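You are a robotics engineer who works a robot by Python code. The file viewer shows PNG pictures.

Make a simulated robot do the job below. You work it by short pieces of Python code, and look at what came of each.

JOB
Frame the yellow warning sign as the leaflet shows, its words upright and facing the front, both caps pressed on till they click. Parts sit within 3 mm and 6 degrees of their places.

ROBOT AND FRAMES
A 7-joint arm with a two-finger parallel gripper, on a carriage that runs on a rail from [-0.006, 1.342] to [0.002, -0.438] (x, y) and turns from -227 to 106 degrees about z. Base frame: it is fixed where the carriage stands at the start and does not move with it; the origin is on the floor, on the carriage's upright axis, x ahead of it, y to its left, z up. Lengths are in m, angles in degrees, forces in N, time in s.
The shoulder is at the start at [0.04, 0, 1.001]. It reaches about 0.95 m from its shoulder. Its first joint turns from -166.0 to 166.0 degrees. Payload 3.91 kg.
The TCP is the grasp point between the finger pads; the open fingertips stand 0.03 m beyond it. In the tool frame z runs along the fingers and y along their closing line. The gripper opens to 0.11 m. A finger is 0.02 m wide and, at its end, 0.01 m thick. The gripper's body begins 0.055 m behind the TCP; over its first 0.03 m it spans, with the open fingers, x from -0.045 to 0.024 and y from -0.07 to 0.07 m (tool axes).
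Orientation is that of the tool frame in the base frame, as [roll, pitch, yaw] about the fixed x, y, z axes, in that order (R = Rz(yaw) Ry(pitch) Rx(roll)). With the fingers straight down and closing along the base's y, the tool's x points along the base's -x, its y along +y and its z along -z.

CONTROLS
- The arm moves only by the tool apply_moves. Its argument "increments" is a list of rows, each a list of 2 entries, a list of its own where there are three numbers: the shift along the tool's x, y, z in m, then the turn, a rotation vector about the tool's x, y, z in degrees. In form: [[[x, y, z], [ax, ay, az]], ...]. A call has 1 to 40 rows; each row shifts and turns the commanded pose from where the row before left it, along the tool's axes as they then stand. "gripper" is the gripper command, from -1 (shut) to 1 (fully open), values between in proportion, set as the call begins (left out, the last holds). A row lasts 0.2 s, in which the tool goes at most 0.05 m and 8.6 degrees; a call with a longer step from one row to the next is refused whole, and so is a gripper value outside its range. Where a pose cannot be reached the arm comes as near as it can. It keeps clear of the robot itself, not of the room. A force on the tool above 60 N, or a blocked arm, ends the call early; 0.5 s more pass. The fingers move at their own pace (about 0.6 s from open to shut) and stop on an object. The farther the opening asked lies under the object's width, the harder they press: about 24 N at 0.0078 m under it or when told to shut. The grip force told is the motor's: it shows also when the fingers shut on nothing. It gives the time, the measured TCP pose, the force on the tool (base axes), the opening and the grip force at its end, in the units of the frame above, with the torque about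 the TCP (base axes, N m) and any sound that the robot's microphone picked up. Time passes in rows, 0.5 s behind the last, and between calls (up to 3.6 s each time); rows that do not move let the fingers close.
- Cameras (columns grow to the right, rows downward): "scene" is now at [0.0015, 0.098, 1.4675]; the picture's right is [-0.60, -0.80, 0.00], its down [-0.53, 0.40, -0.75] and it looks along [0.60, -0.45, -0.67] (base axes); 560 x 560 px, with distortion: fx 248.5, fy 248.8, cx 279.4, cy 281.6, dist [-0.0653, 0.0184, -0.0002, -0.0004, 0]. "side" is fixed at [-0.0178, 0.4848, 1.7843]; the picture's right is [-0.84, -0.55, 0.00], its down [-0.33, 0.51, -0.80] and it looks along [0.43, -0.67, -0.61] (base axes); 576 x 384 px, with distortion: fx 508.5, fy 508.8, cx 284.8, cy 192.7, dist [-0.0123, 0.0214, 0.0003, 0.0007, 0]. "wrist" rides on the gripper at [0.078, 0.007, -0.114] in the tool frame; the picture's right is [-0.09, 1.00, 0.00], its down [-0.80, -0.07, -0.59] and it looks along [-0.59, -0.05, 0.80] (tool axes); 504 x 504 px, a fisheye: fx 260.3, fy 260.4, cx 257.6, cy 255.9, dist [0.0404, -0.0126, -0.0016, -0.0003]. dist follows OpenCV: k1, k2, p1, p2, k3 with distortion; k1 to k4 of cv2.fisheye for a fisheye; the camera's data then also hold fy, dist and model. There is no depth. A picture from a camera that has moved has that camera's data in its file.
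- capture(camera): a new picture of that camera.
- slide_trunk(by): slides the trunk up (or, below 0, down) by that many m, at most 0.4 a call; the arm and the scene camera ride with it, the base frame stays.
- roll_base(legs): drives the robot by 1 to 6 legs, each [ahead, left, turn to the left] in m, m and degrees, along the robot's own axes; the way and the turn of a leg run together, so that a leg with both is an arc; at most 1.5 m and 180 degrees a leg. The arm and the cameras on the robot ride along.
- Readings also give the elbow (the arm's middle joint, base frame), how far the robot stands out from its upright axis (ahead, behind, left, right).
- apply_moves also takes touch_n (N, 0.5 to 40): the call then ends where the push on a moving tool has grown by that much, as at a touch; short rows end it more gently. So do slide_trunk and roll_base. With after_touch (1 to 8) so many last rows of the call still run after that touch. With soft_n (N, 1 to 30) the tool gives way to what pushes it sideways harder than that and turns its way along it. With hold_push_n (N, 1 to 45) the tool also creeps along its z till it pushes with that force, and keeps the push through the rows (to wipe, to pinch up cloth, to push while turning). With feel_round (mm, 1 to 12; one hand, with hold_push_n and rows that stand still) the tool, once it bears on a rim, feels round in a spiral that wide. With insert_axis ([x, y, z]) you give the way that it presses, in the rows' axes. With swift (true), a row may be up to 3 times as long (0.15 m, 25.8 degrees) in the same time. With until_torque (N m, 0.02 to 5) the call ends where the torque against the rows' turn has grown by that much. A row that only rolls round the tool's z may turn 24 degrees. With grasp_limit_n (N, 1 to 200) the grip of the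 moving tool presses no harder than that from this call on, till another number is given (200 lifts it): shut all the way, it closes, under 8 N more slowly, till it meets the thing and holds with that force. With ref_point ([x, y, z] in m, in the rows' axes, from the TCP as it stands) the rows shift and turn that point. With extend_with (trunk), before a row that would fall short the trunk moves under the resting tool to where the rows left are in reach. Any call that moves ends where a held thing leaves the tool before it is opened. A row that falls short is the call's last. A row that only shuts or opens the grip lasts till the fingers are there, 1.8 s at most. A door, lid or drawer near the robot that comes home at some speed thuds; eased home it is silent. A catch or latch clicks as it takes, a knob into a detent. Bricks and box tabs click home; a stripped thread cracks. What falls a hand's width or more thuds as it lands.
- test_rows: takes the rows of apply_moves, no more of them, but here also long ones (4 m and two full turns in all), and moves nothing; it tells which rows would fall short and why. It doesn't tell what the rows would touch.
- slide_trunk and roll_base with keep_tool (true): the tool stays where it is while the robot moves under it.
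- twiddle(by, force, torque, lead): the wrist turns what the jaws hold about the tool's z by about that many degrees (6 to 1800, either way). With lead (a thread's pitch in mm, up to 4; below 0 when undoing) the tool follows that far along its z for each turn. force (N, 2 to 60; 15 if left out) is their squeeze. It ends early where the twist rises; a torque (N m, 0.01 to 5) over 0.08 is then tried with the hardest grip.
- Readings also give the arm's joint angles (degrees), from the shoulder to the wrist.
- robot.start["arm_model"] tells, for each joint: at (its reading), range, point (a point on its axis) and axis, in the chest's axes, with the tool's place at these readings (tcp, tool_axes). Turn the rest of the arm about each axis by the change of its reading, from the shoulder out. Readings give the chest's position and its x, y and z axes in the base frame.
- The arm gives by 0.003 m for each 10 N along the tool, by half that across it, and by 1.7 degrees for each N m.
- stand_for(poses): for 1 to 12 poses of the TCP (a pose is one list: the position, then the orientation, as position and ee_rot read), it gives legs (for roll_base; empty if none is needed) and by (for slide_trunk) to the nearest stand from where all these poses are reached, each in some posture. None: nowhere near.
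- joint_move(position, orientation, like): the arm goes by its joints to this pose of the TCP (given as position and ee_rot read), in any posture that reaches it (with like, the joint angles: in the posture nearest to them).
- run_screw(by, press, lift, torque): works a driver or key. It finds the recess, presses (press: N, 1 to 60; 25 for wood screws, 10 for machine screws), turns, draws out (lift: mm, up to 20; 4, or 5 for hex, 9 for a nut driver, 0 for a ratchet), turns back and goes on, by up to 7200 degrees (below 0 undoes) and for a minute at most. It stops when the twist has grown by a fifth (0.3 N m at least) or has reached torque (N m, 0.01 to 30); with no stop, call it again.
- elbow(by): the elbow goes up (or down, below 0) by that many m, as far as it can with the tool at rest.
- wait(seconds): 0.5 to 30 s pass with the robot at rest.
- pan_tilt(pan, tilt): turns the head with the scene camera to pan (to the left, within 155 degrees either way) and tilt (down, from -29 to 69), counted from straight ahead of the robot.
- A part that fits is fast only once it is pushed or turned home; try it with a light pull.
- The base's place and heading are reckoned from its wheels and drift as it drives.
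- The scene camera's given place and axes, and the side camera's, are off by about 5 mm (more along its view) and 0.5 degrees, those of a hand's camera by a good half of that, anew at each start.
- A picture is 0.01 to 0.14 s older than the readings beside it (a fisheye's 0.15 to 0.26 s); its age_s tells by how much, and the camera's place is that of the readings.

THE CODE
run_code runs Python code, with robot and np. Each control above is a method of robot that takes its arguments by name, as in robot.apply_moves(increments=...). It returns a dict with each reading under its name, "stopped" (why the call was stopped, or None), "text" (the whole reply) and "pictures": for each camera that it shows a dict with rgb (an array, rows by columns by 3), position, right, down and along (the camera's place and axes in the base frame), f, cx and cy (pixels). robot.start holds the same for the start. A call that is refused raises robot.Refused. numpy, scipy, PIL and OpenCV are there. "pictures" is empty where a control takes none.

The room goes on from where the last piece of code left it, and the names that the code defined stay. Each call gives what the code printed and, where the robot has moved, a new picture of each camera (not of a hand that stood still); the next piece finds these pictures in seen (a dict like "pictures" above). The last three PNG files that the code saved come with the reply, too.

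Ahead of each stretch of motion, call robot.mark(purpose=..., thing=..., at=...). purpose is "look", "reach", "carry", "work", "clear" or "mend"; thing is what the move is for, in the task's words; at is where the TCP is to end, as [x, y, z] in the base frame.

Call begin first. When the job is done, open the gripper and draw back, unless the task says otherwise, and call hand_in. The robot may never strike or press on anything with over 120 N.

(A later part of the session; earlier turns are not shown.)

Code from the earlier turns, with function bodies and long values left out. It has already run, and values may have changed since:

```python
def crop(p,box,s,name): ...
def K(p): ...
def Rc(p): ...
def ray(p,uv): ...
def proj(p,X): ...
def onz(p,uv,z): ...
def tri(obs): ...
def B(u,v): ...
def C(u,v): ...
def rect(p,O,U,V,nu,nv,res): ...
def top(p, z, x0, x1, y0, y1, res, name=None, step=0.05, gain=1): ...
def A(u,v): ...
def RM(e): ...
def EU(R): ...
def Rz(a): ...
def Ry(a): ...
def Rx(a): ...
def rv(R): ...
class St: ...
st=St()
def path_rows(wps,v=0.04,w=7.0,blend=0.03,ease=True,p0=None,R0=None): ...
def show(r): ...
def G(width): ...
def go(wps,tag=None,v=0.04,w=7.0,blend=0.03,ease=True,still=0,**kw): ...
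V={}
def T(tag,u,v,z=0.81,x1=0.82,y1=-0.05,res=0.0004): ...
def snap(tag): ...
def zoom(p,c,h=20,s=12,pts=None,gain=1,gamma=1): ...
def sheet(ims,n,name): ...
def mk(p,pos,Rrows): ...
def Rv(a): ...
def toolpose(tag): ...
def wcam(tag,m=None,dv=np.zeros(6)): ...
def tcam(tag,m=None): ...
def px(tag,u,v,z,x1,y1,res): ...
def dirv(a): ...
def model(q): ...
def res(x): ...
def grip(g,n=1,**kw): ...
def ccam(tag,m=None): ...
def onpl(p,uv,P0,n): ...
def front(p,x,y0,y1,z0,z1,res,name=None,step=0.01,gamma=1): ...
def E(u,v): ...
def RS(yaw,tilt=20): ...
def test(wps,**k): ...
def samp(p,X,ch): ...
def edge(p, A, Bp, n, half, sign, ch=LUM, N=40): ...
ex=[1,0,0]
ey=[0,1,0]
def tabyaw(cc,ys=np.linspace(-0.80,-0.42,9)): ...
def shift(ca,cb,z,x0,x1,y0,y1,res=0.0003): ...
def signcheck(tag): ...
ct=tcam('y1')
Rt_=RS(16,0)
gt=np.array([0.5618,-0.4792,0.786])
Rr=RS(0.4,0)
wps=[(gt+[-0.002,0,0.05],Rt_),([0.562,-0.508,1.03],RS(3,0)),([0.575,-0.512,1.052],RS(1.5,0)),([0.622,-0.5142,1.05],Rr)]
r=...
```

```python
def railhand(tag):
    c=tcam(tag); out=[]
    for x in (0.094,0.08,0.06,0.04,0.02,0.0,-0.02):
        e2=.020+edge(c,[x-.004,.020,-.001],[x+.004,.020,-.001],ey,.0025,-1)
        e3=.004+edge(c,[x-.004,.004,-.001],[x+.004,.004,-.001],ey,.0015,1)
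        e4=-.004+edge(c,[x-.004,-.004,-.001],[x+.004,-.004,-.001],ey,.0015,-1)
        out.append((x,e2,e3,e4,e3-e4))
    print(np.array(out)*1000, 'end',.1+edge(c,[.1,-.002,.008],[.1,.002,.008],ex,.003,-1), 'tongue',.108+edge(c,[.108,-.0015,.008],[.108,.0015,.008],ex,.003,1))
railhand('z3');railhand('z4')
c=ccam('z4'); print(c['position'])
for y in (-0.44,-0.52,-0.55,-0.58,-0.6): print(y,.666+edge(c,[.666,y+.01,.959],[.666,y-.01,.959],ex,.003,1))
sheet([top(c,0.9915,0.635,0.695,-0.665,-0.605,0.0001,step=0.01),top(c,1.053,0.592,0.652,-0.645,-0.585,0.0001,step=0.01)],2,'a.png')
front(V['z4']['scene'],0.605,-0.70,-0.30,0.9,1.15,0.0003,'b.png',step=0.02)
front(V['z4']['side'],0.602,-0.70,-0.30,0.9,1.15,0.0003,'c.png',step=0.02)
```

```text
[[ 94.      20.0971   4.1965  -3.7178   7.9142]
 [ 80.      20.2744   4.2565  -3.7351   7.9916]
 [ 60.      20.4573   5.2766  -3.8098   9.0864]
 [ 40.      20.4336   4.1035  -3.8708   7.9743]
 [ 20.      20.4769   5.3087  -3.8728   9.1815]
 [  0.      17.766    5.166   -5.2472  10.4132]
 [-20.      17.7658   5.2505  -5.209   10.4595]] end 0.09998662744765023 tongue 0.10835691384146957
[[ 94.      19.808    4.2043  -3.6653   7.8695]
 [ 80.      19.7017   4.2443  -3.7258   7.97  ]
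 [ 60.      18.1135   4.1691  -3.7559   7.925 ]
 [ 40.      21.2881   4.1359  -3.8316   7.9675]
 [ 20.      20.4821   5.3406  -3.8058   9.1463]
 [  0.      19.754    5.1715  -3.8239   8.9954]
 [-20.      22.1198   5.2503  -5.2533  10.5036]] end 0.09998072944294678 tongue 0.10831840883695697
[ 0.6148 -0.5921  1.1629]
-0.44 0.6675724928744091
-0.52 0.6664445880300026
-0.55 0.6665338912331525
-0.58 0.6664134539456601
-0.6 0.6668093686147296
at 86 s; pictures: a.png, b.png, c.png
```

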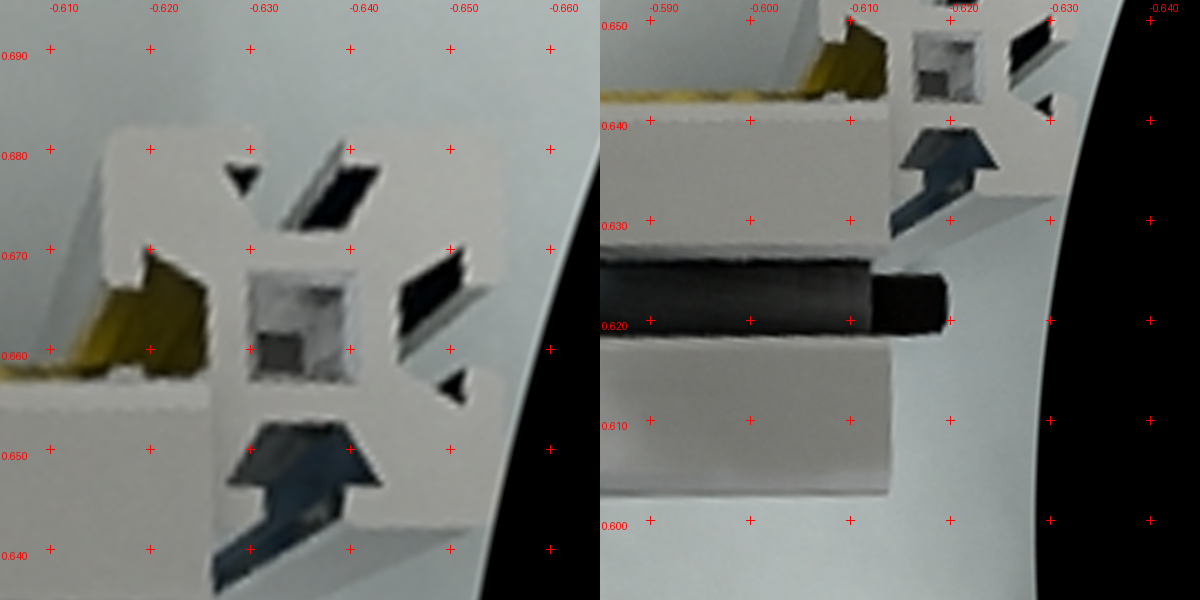

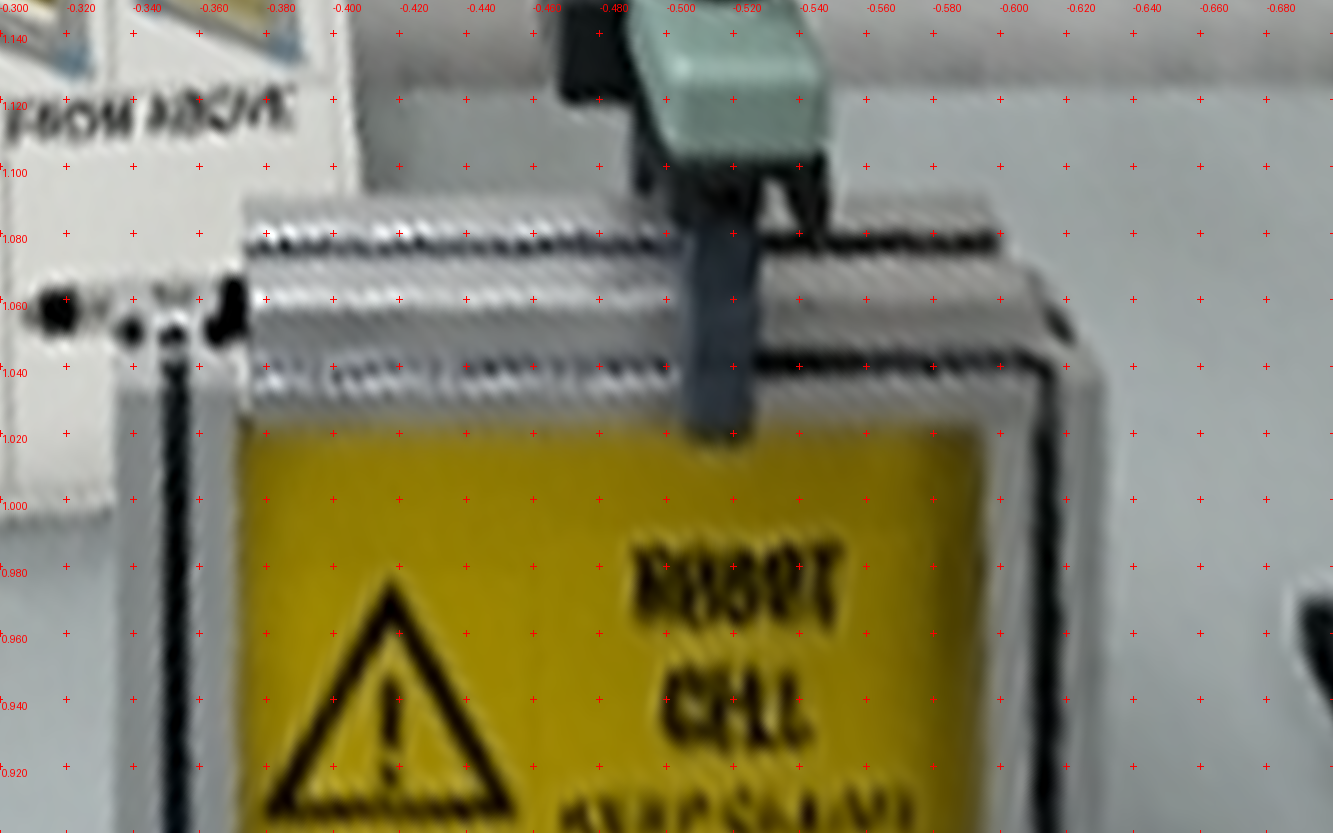

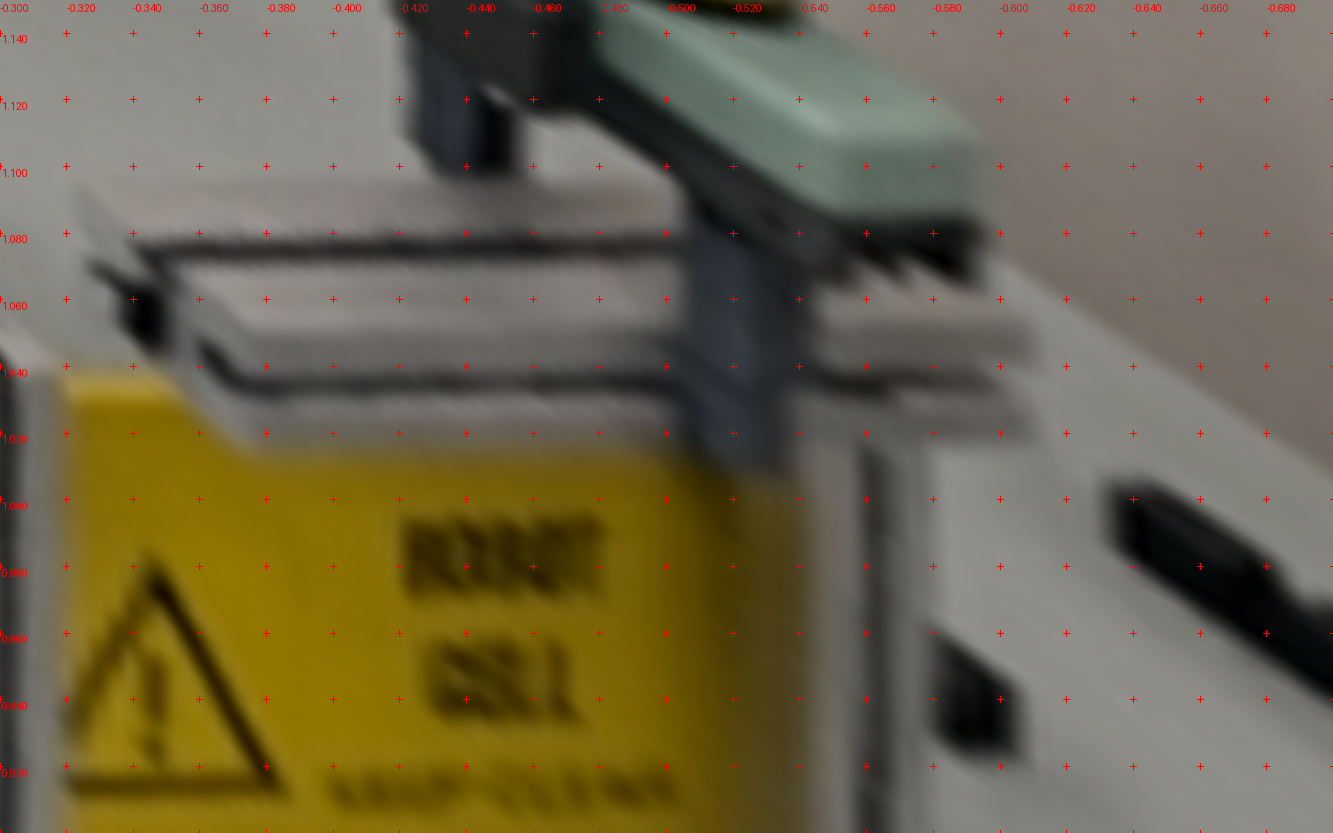

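```python
r=go([([0.655,-0.5143,1.046],Rr),([0.6618,-0.5143,1.034],Rr)],tag='z5',v=0.015,blend=0.008)
c=ccam('z5'); print(c['position'])
sheet([top(c,0.9915,0.635,0.695,-0.665,-0.605,0.0001,step=0.01),top(c,st.p[2]-0.008,0.635,0.695,-0.645,-0.585,0.0001,step=0.01)],2,'a.png')
front(V['z5']['scene'],0.648,-0.70,-0.30,0.9,1.1,0.0003,'b.png',step=0.02)
crop(V['z5']['side'],(225,110,320,210),10,'c.png')
```

```text
pos [0.6615, -0.5142, 1.0313] rot [-179.8, 0.3, -89.6] F [-1.1, 0.6, -3.6] M [-0.06, 0.0, -0.03] w 0.04 gf 23.6 stop None
  J [29.8, 49.5, 39.9, 74.5, -31.8, 66.9, -78.8] chest [0.003, -0.429, 1.1213] dp [-0.3  0.1 -2.7] dr [ 0.3 -0.2 -0. ]
   {"joints allow a turn about the tool's z of": [300.0, -110.0]}
[ 0.6546 -0.5922  1.1469]
at 88 s; pictures: scene, wrist, side, a.png, b.png, c.png
```

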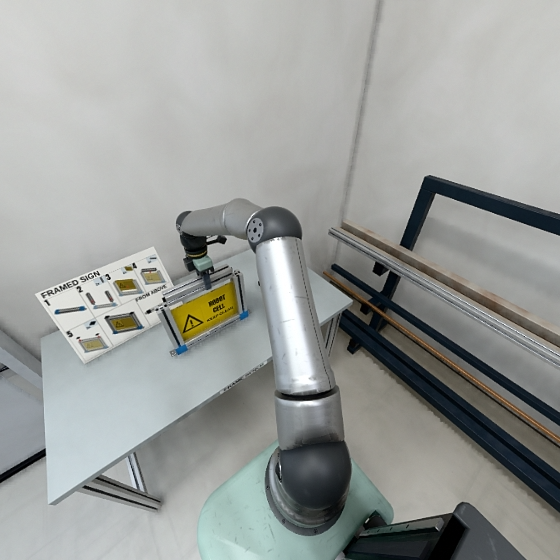

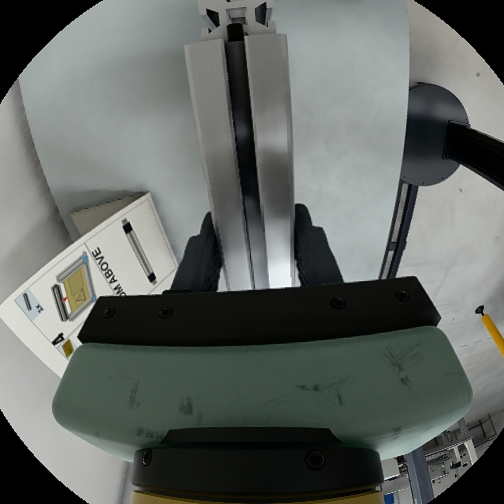

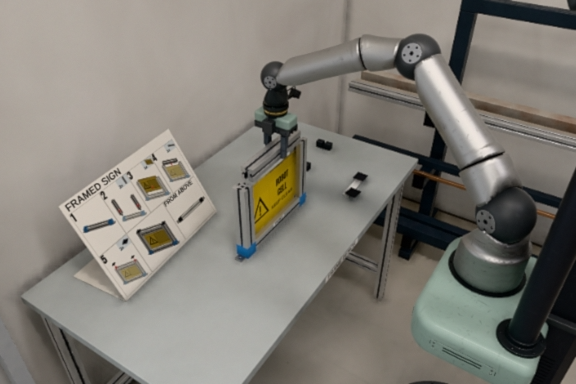

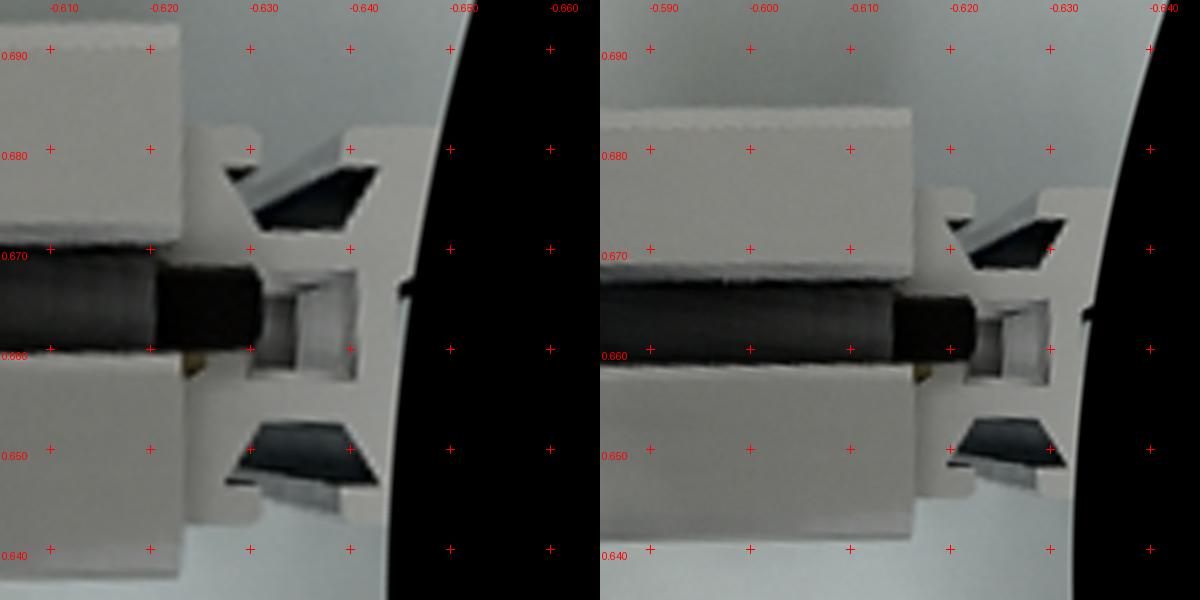

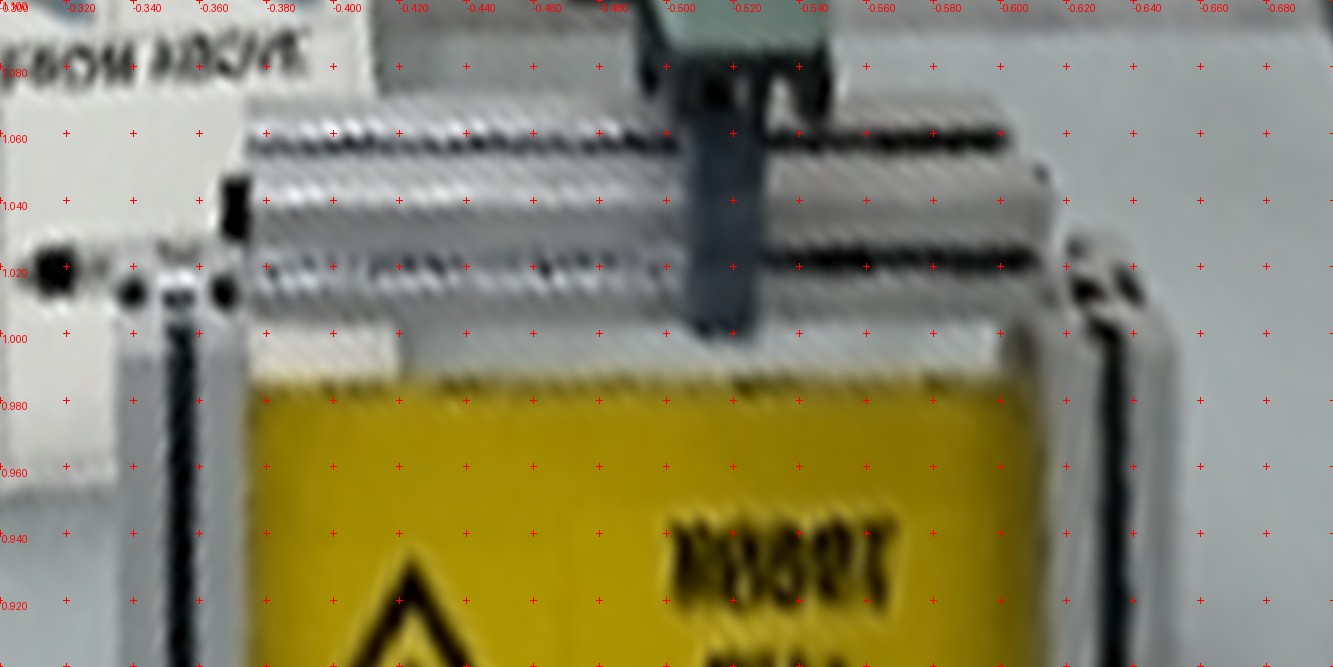

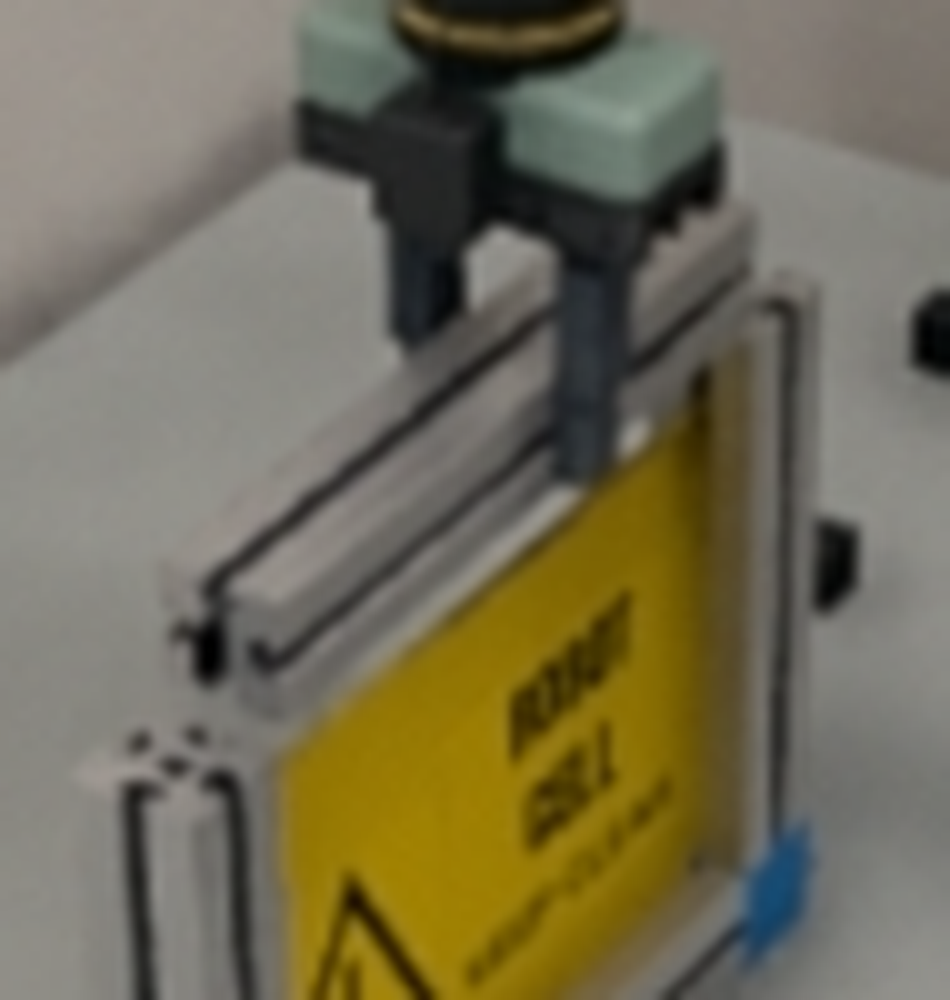

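```python
def railcheck(tag):
    c=ccam(tag)
    sheet([top(c,0.9915,0.635,0.695,-0.655,-0.595,0.0001,step=0.01),top(c,V[tag]['cp'][2]-0.008,0.635,0.695,-0.645,-0.585,0.0001,step=0.01)],2,'a.png')
    front(V[tag]['scene'],0.648,-0.70,-0.30,0.9,1.1,0.0003,'b.png',step=0.02)
    crop(V[tag]['side'],(225,110,320,210),10,'c.png')
r=go([([0.662,-0.5145,1.023],Rr)],tag='z6',v=0.002,ease=False,touch_n=3)
railcheck('z6')
```

```text
pos [0.6627, -0.5146, 1.0211] rot [-179.9, 0.3, -89.5] F [-1.0, 0.8, -3.2] M [-0.06, 0.01, -0.01] w 0.04 gf 24.4 stop None
  J [29.7, 50.2, 39.5, 74.9, -32.1, 65.9, -78.6] chest [0.0029, -0.429, 1.1213] dp [ 0.7 -0.1 -1.9] dr [ 0.3 -0.1  0.1]
   {"joints allow a turn about the tool's z of": [300.0, -110.0]}
at 89 s; pictures: scene, wrist, side, a.png, b.png, c.png
```

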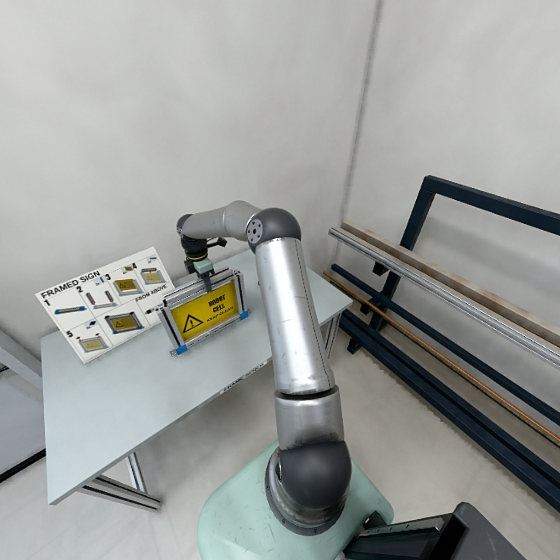

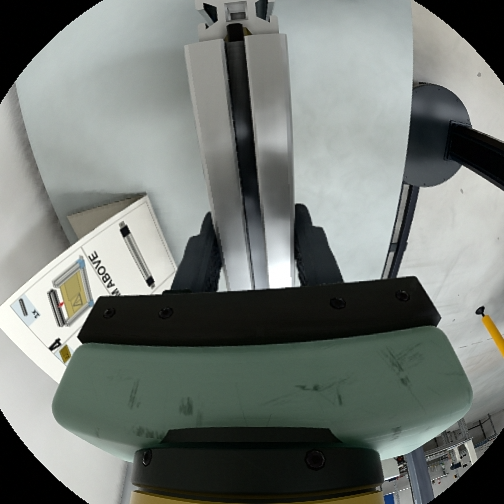

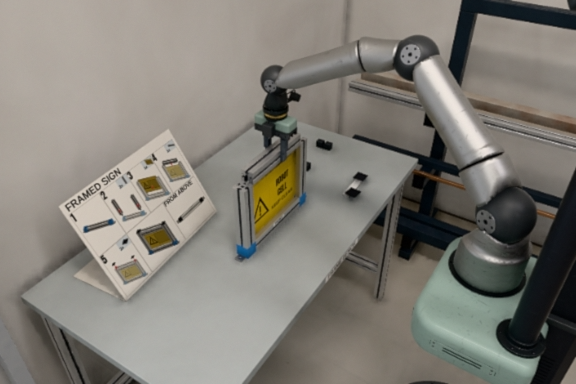

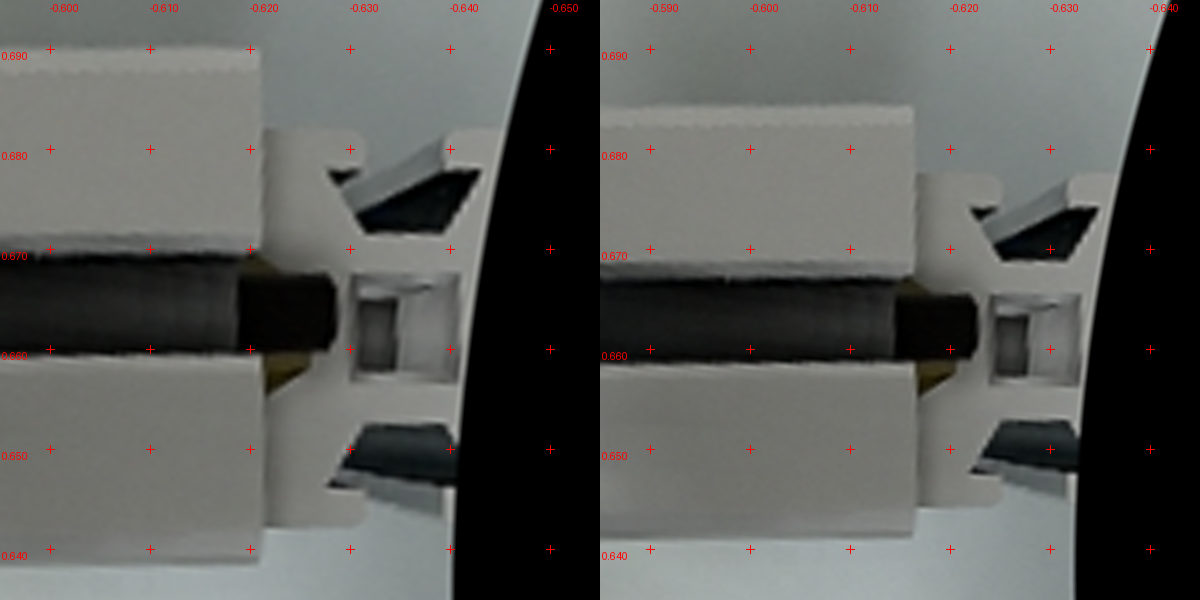

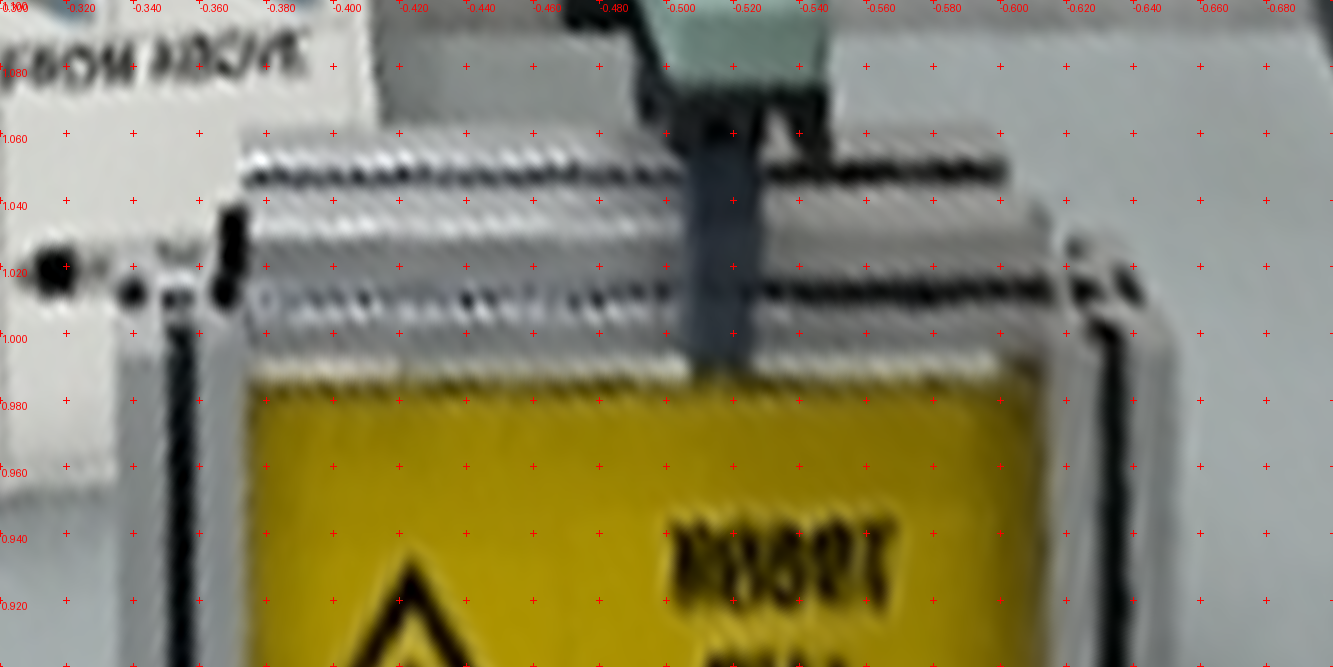

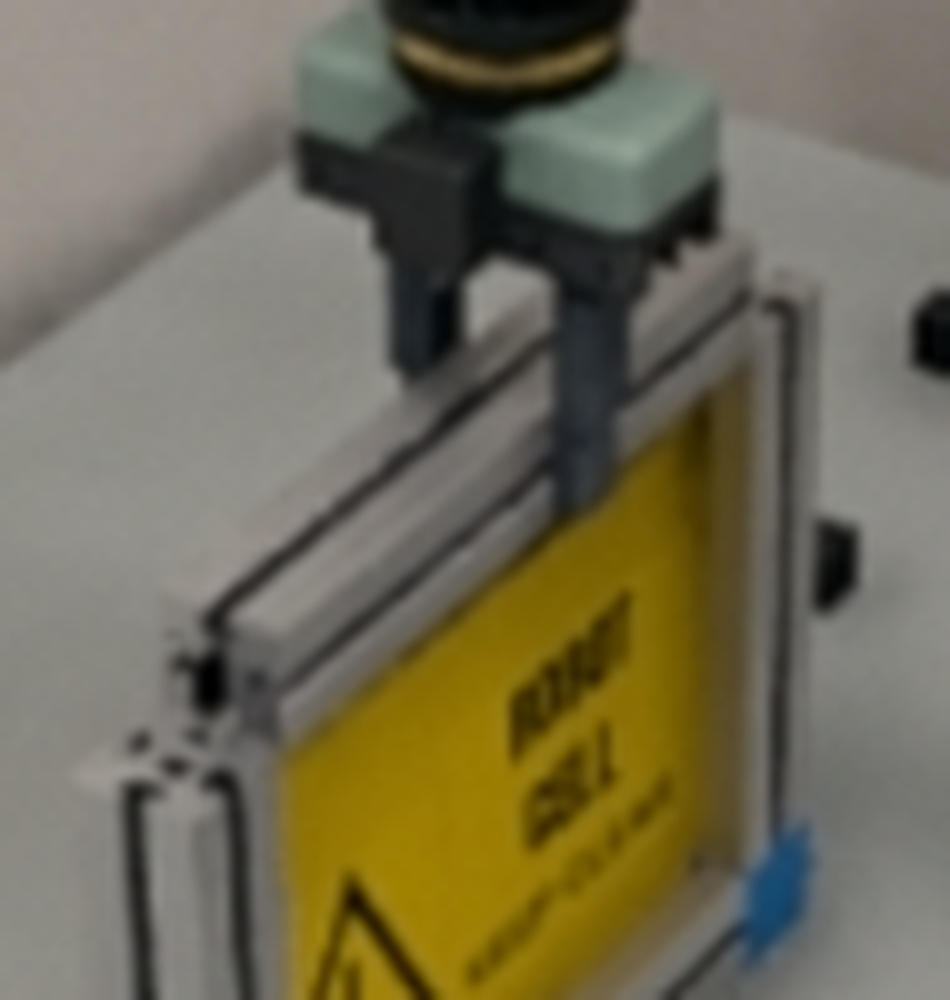

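```python
r=go([([0.6618,-0.5145,1.012],Rr),([0.6618,-0.5145,0.983],Rr)],tag='z7',v=0.003,blend=0.001,ease=False,touch_n=5)
railcheck('z7')
```

```text
pos [0.6616, -0.5146, 0.9943] rot [-179.9, 0.3, -89.5] F [-0.8, -0.9, -3.5] M [-0.01, 0.04, 0.01] w 0.04 gf 24.1 stop stopped in row 12: the force on the tool changed by as much as was asked; the commanded pose now lies on the row's line, as far along as the tool got
  J [29.3, 52.0, 38.3, 76.1, -33.0, 63.0, -78.0] chest [0.0029, -0.429, 1.1213] dp [-0.2 -0.1 11.3] dr [ 0.3 -0.1  0.1]
   {"joints allow a turn about the tool's z of": [300.0, -110.0], 'stopped in row 12': "the force on the tool changed by as much as was asked; the commanded pose now lies on the row's line, as far along as the tool got"}
clock: 92.3
position: [0.6616, -0.5146, 0.9943]
ee_rot: [-179.9, 0.3, -89.5]
contact_force: [-0.8, -0.9, -3.5]
moment: [-0.01, 0.04, 0.01]
gripper_width: 0.04
gripper_force: 24.1
joint angles: [29.3, 52.0, 38.3, 76.1, -33.0, 63.0, -78.0]
elbow: [0.3276, -0.5687, 1.3327]
joints allow a turn about the tool's z of: [300.0, -110.0]
trunk travel left (down, up): [-0.568, 0.022]
robot x, y, heading: [0.0019, -0.4319, -0.8]
stands out: [0.717, 0.209, 1.983, 0.22]
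chest position: [0.0029, -0.429, 1.1213]
chest axes: [[0.9999, -0.0104, -0.0002], [0.0104, 0.9999, 0.0], [0.0002, 0.0, 1.0]]
head pan, tilt: [-37.0, 41.8]
stopped in row 12: the force on the tool changed by as much as was asked; the commanded pose now lies on the row's line, as far along as the tool got
at 92 s; pictures: scene, wrist, side, a.png, b.png, c.png
```

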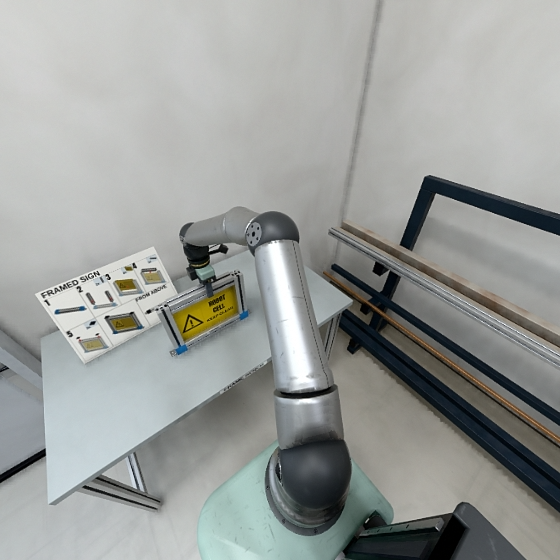

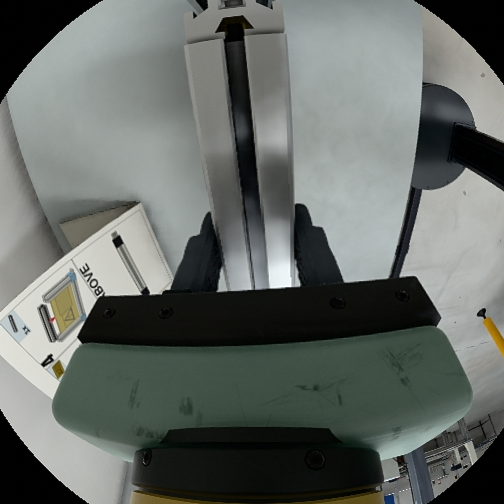

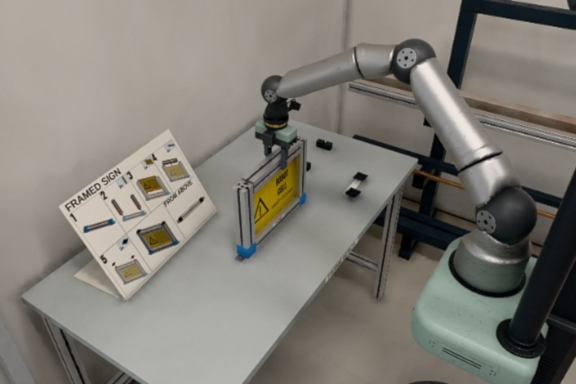

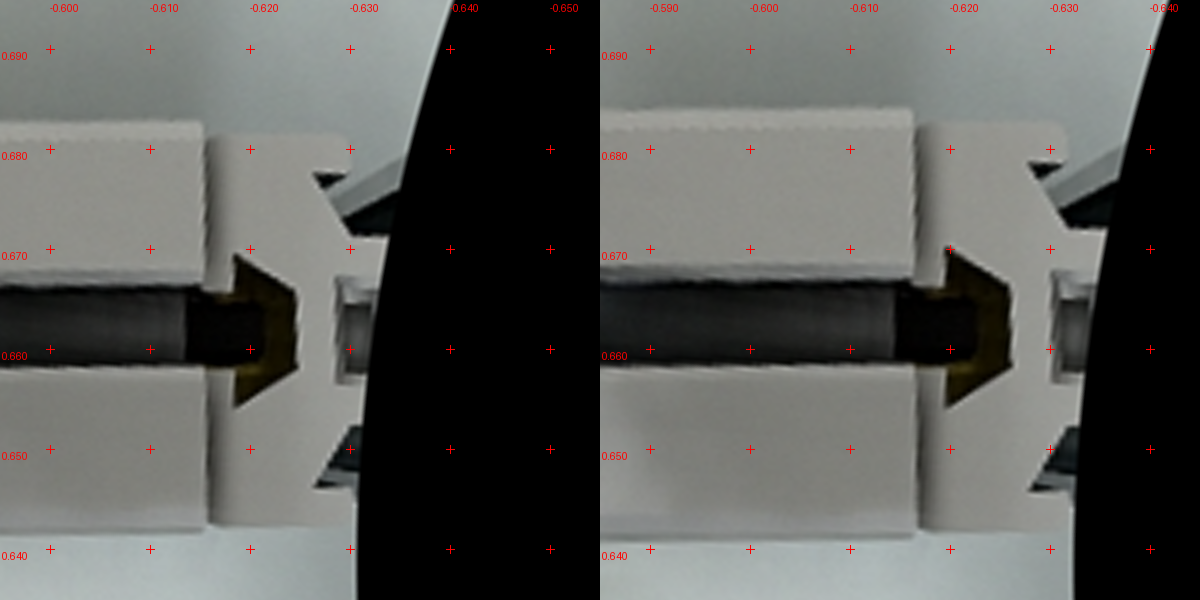

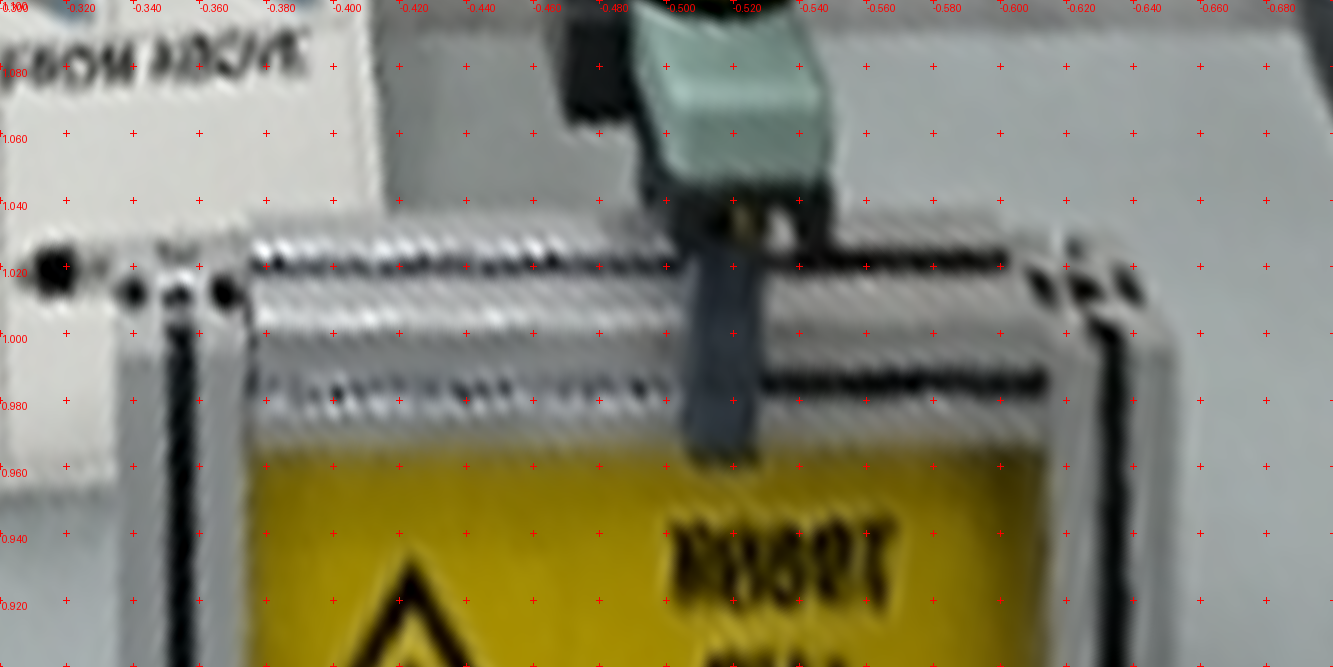

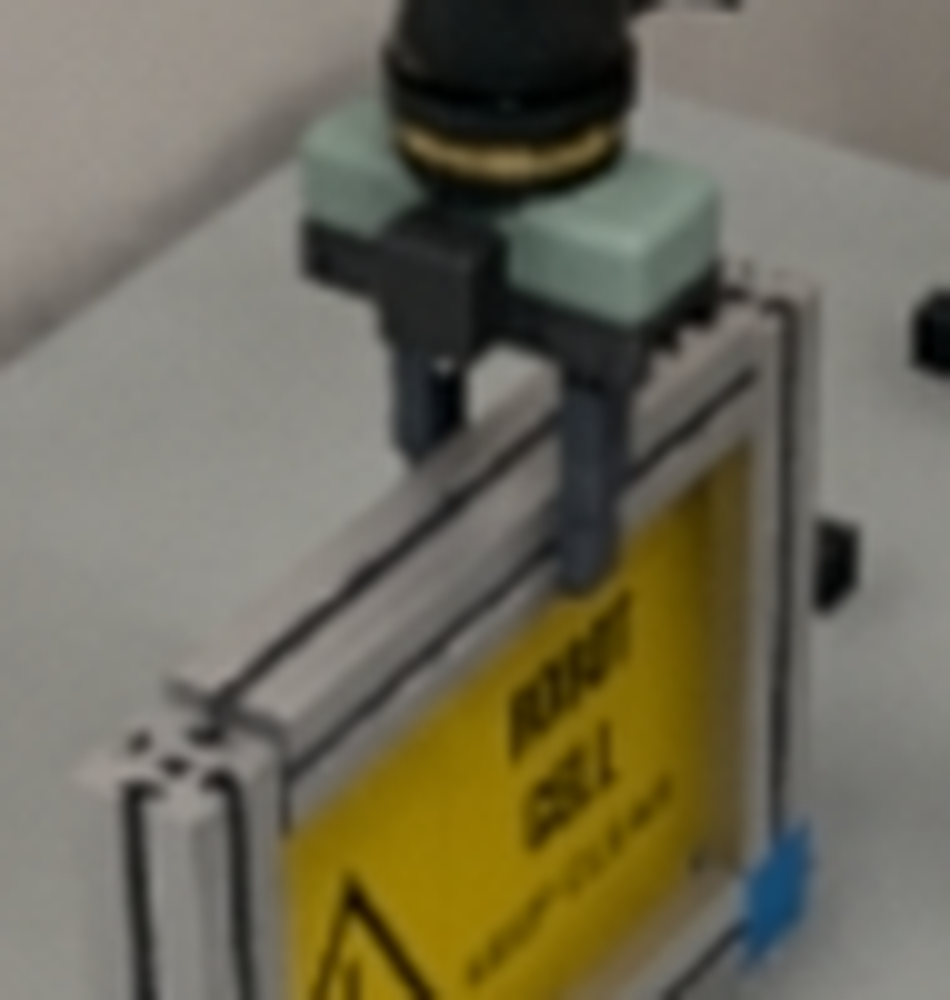

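```python
st.p=np.array([0.6618,-0.5145,0.9965]); st.R=Rr
robot.mark(purpose='work',thing='top rail',at=[0.6626,-0.5145,0.985])
r=go([([0.6628,-0.5143,0.996],Rr),([0.6628,-0.5143,0.983],Rr)],tag='z8',v=0.0015,blend=0.0003,ease=False,touch_n=13)
railcheck('z8')
```

```text
pos [0.6631, -0.5139, 0.983] rot [-179.6, 0.1, -89.6] F [-1.7, -1.1, 7.1] M [-0.11, 0.02, -0.01] w 0.04 gf 24.0 stop None
  J [29.0, 52.8, 37.8, 76.1, -33.4, 61.9, -77.8] chest [0.0024, -0.4301, 1.1218] dp [0.3 0.4 0. ] dr [ 0.1 -0.4 -0. ]
   {"joints allow a turn about the tool's z of": [300.0, -110.0]}
at 95 s; pictures: scene, wrist, side, a.png, b.png, c.png
```

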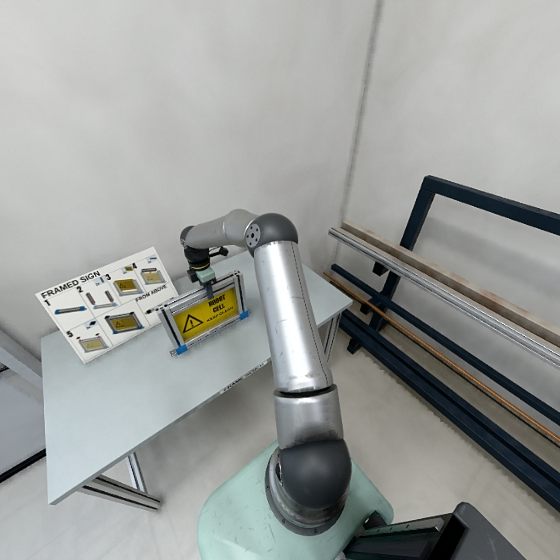

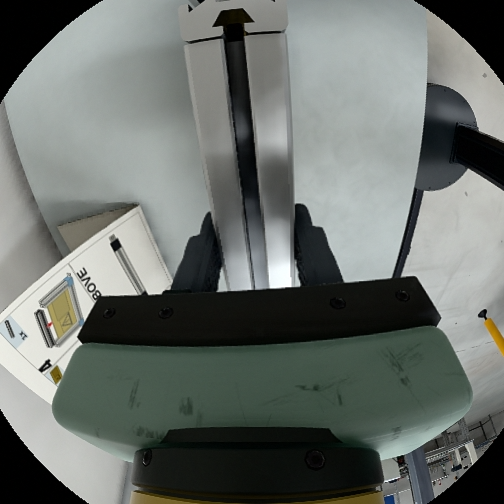

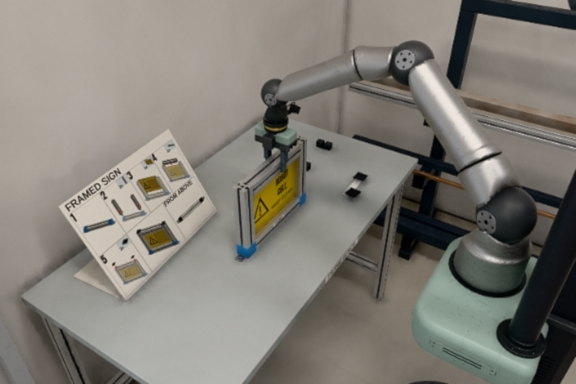

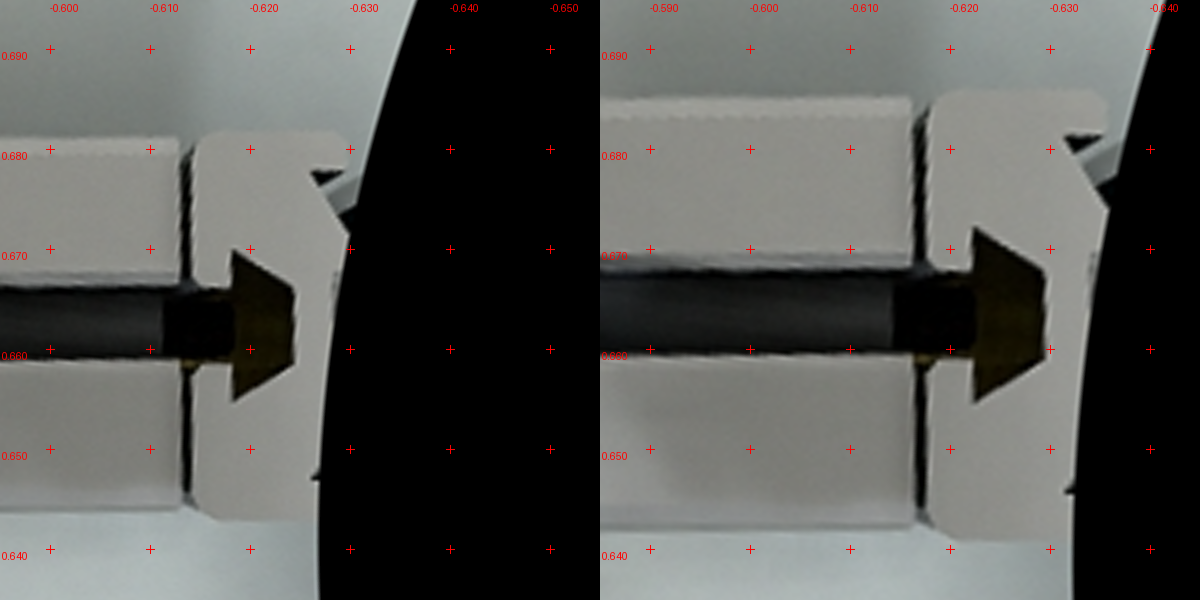

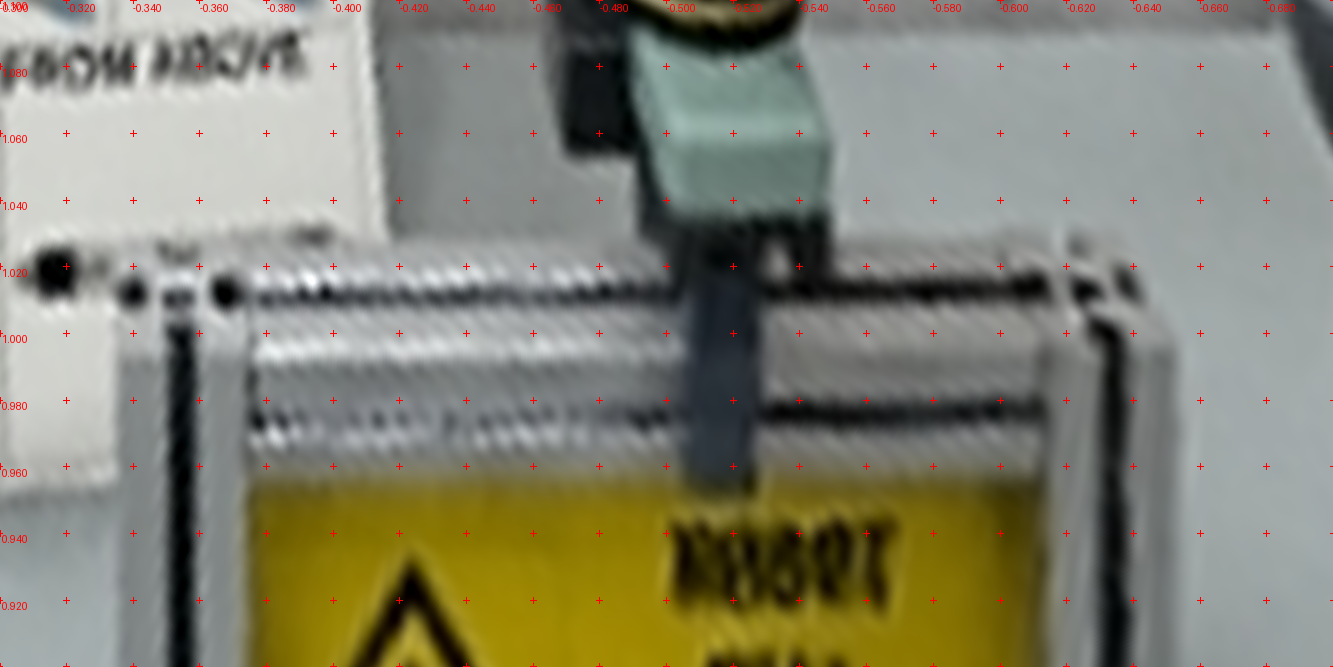

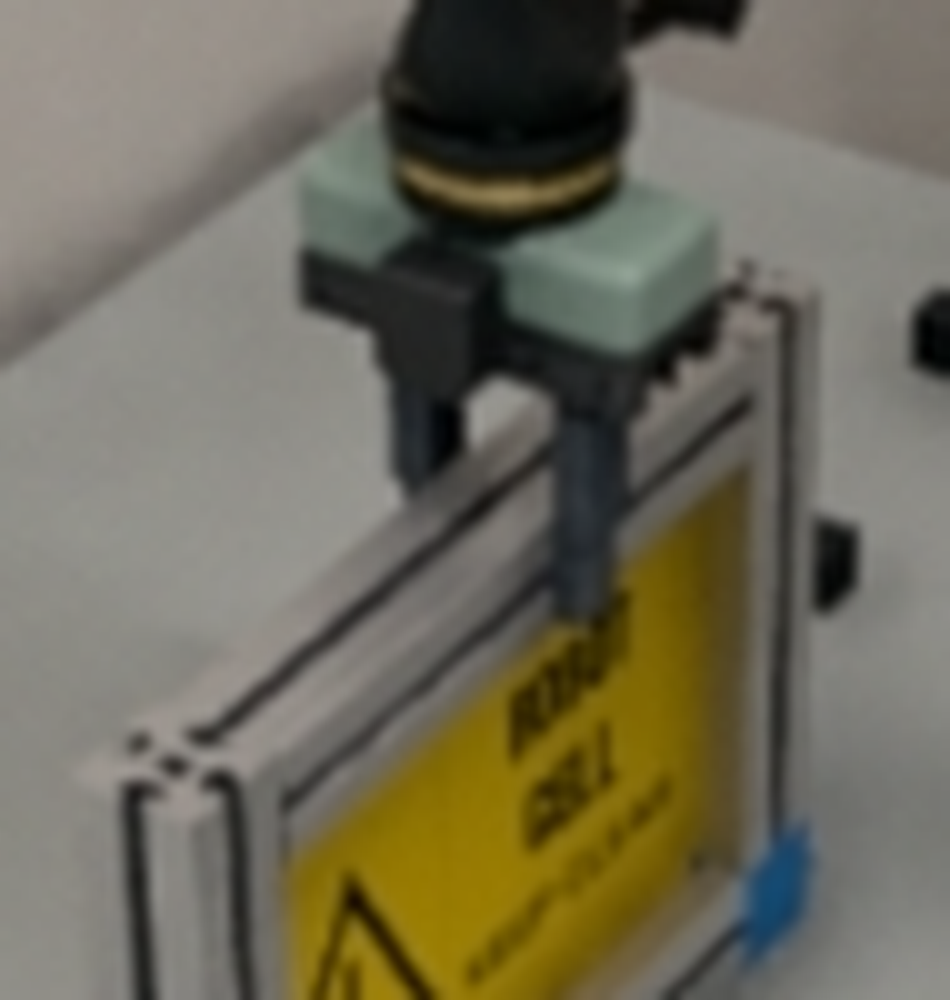

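```python
robot.mark(purpose='clear',thing='top rail',at=[0.6626,-0.5145,1.045])
r=go([([0.6628,-0.5143,0.9855],Rr)],ease=False,gripper=G(0.06),still=1,tag='z9')
gc=np.array([0.5453,-0.8565,0.788])
wps=[([0.6628,-0.5143,1.05],Rr),([0.57,-0.74,1.03],Rr),([0.5453,-0.8565,0.84],Rr)]
robot.mark(purpose='reach',thing='first cap',at=gc.tolist())
if test(wps,blend=0.025):
    r=go(wps,tag='c1',blend=0.025)
    top(ccam('c1'),0.767,0.48,0.60,-0.92,-0.70,0.00015,'a.png',step=0.01,gain=1.3)
    zoom(V['c1']['wrist'],(265,215),h=80,s=7,gamma=.6).save('b.png')
    crop(V['c1']['side'],(225,120,330,270),7,'c.png')
```

```text
pos [0.6629, -0.5136, 0.9825] rot [-179.7, 0.1, -89.6] F [-0.8, -0.9, 0.6] M [-0.02, -0.01, -0.03] w 0.0598 gf 0.0 stop None
  J [29.0, 52.8, 37.8, 76.5, -33.4, 61.7, -77.6] chest [0.0028, -0.4301, 1.1216] dp [ 0.1  0.7 -3. ] dr [ 0.1 -0.3 -0. ]
   {"joints allow a turn about the tool's z of": [300.0, -110.0]}
every row is in reach
pos [0.5476, -0.8554, 0.8353] rot [-179.7, 0.2, -89.6] F [0.0, -0.9, 0.2] M [0.04, -0.01, 0.02] w 0.0598 gf 0.1 stop None
  J [55.8, 70.0, 31.9, 64.6, -36.9, 54.8, -111.4] chest [0.0028, -0.4301, 1.1216] dp [ 2.3  1.1 -4.7] dr [ 0.2 -0.3 -0. ]
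   {"joints allow a turn about the tool's z of": [330.0, -70.0]}
at 99 s; pictures: scene, wrist, side, a.png, b.png, c.png
```

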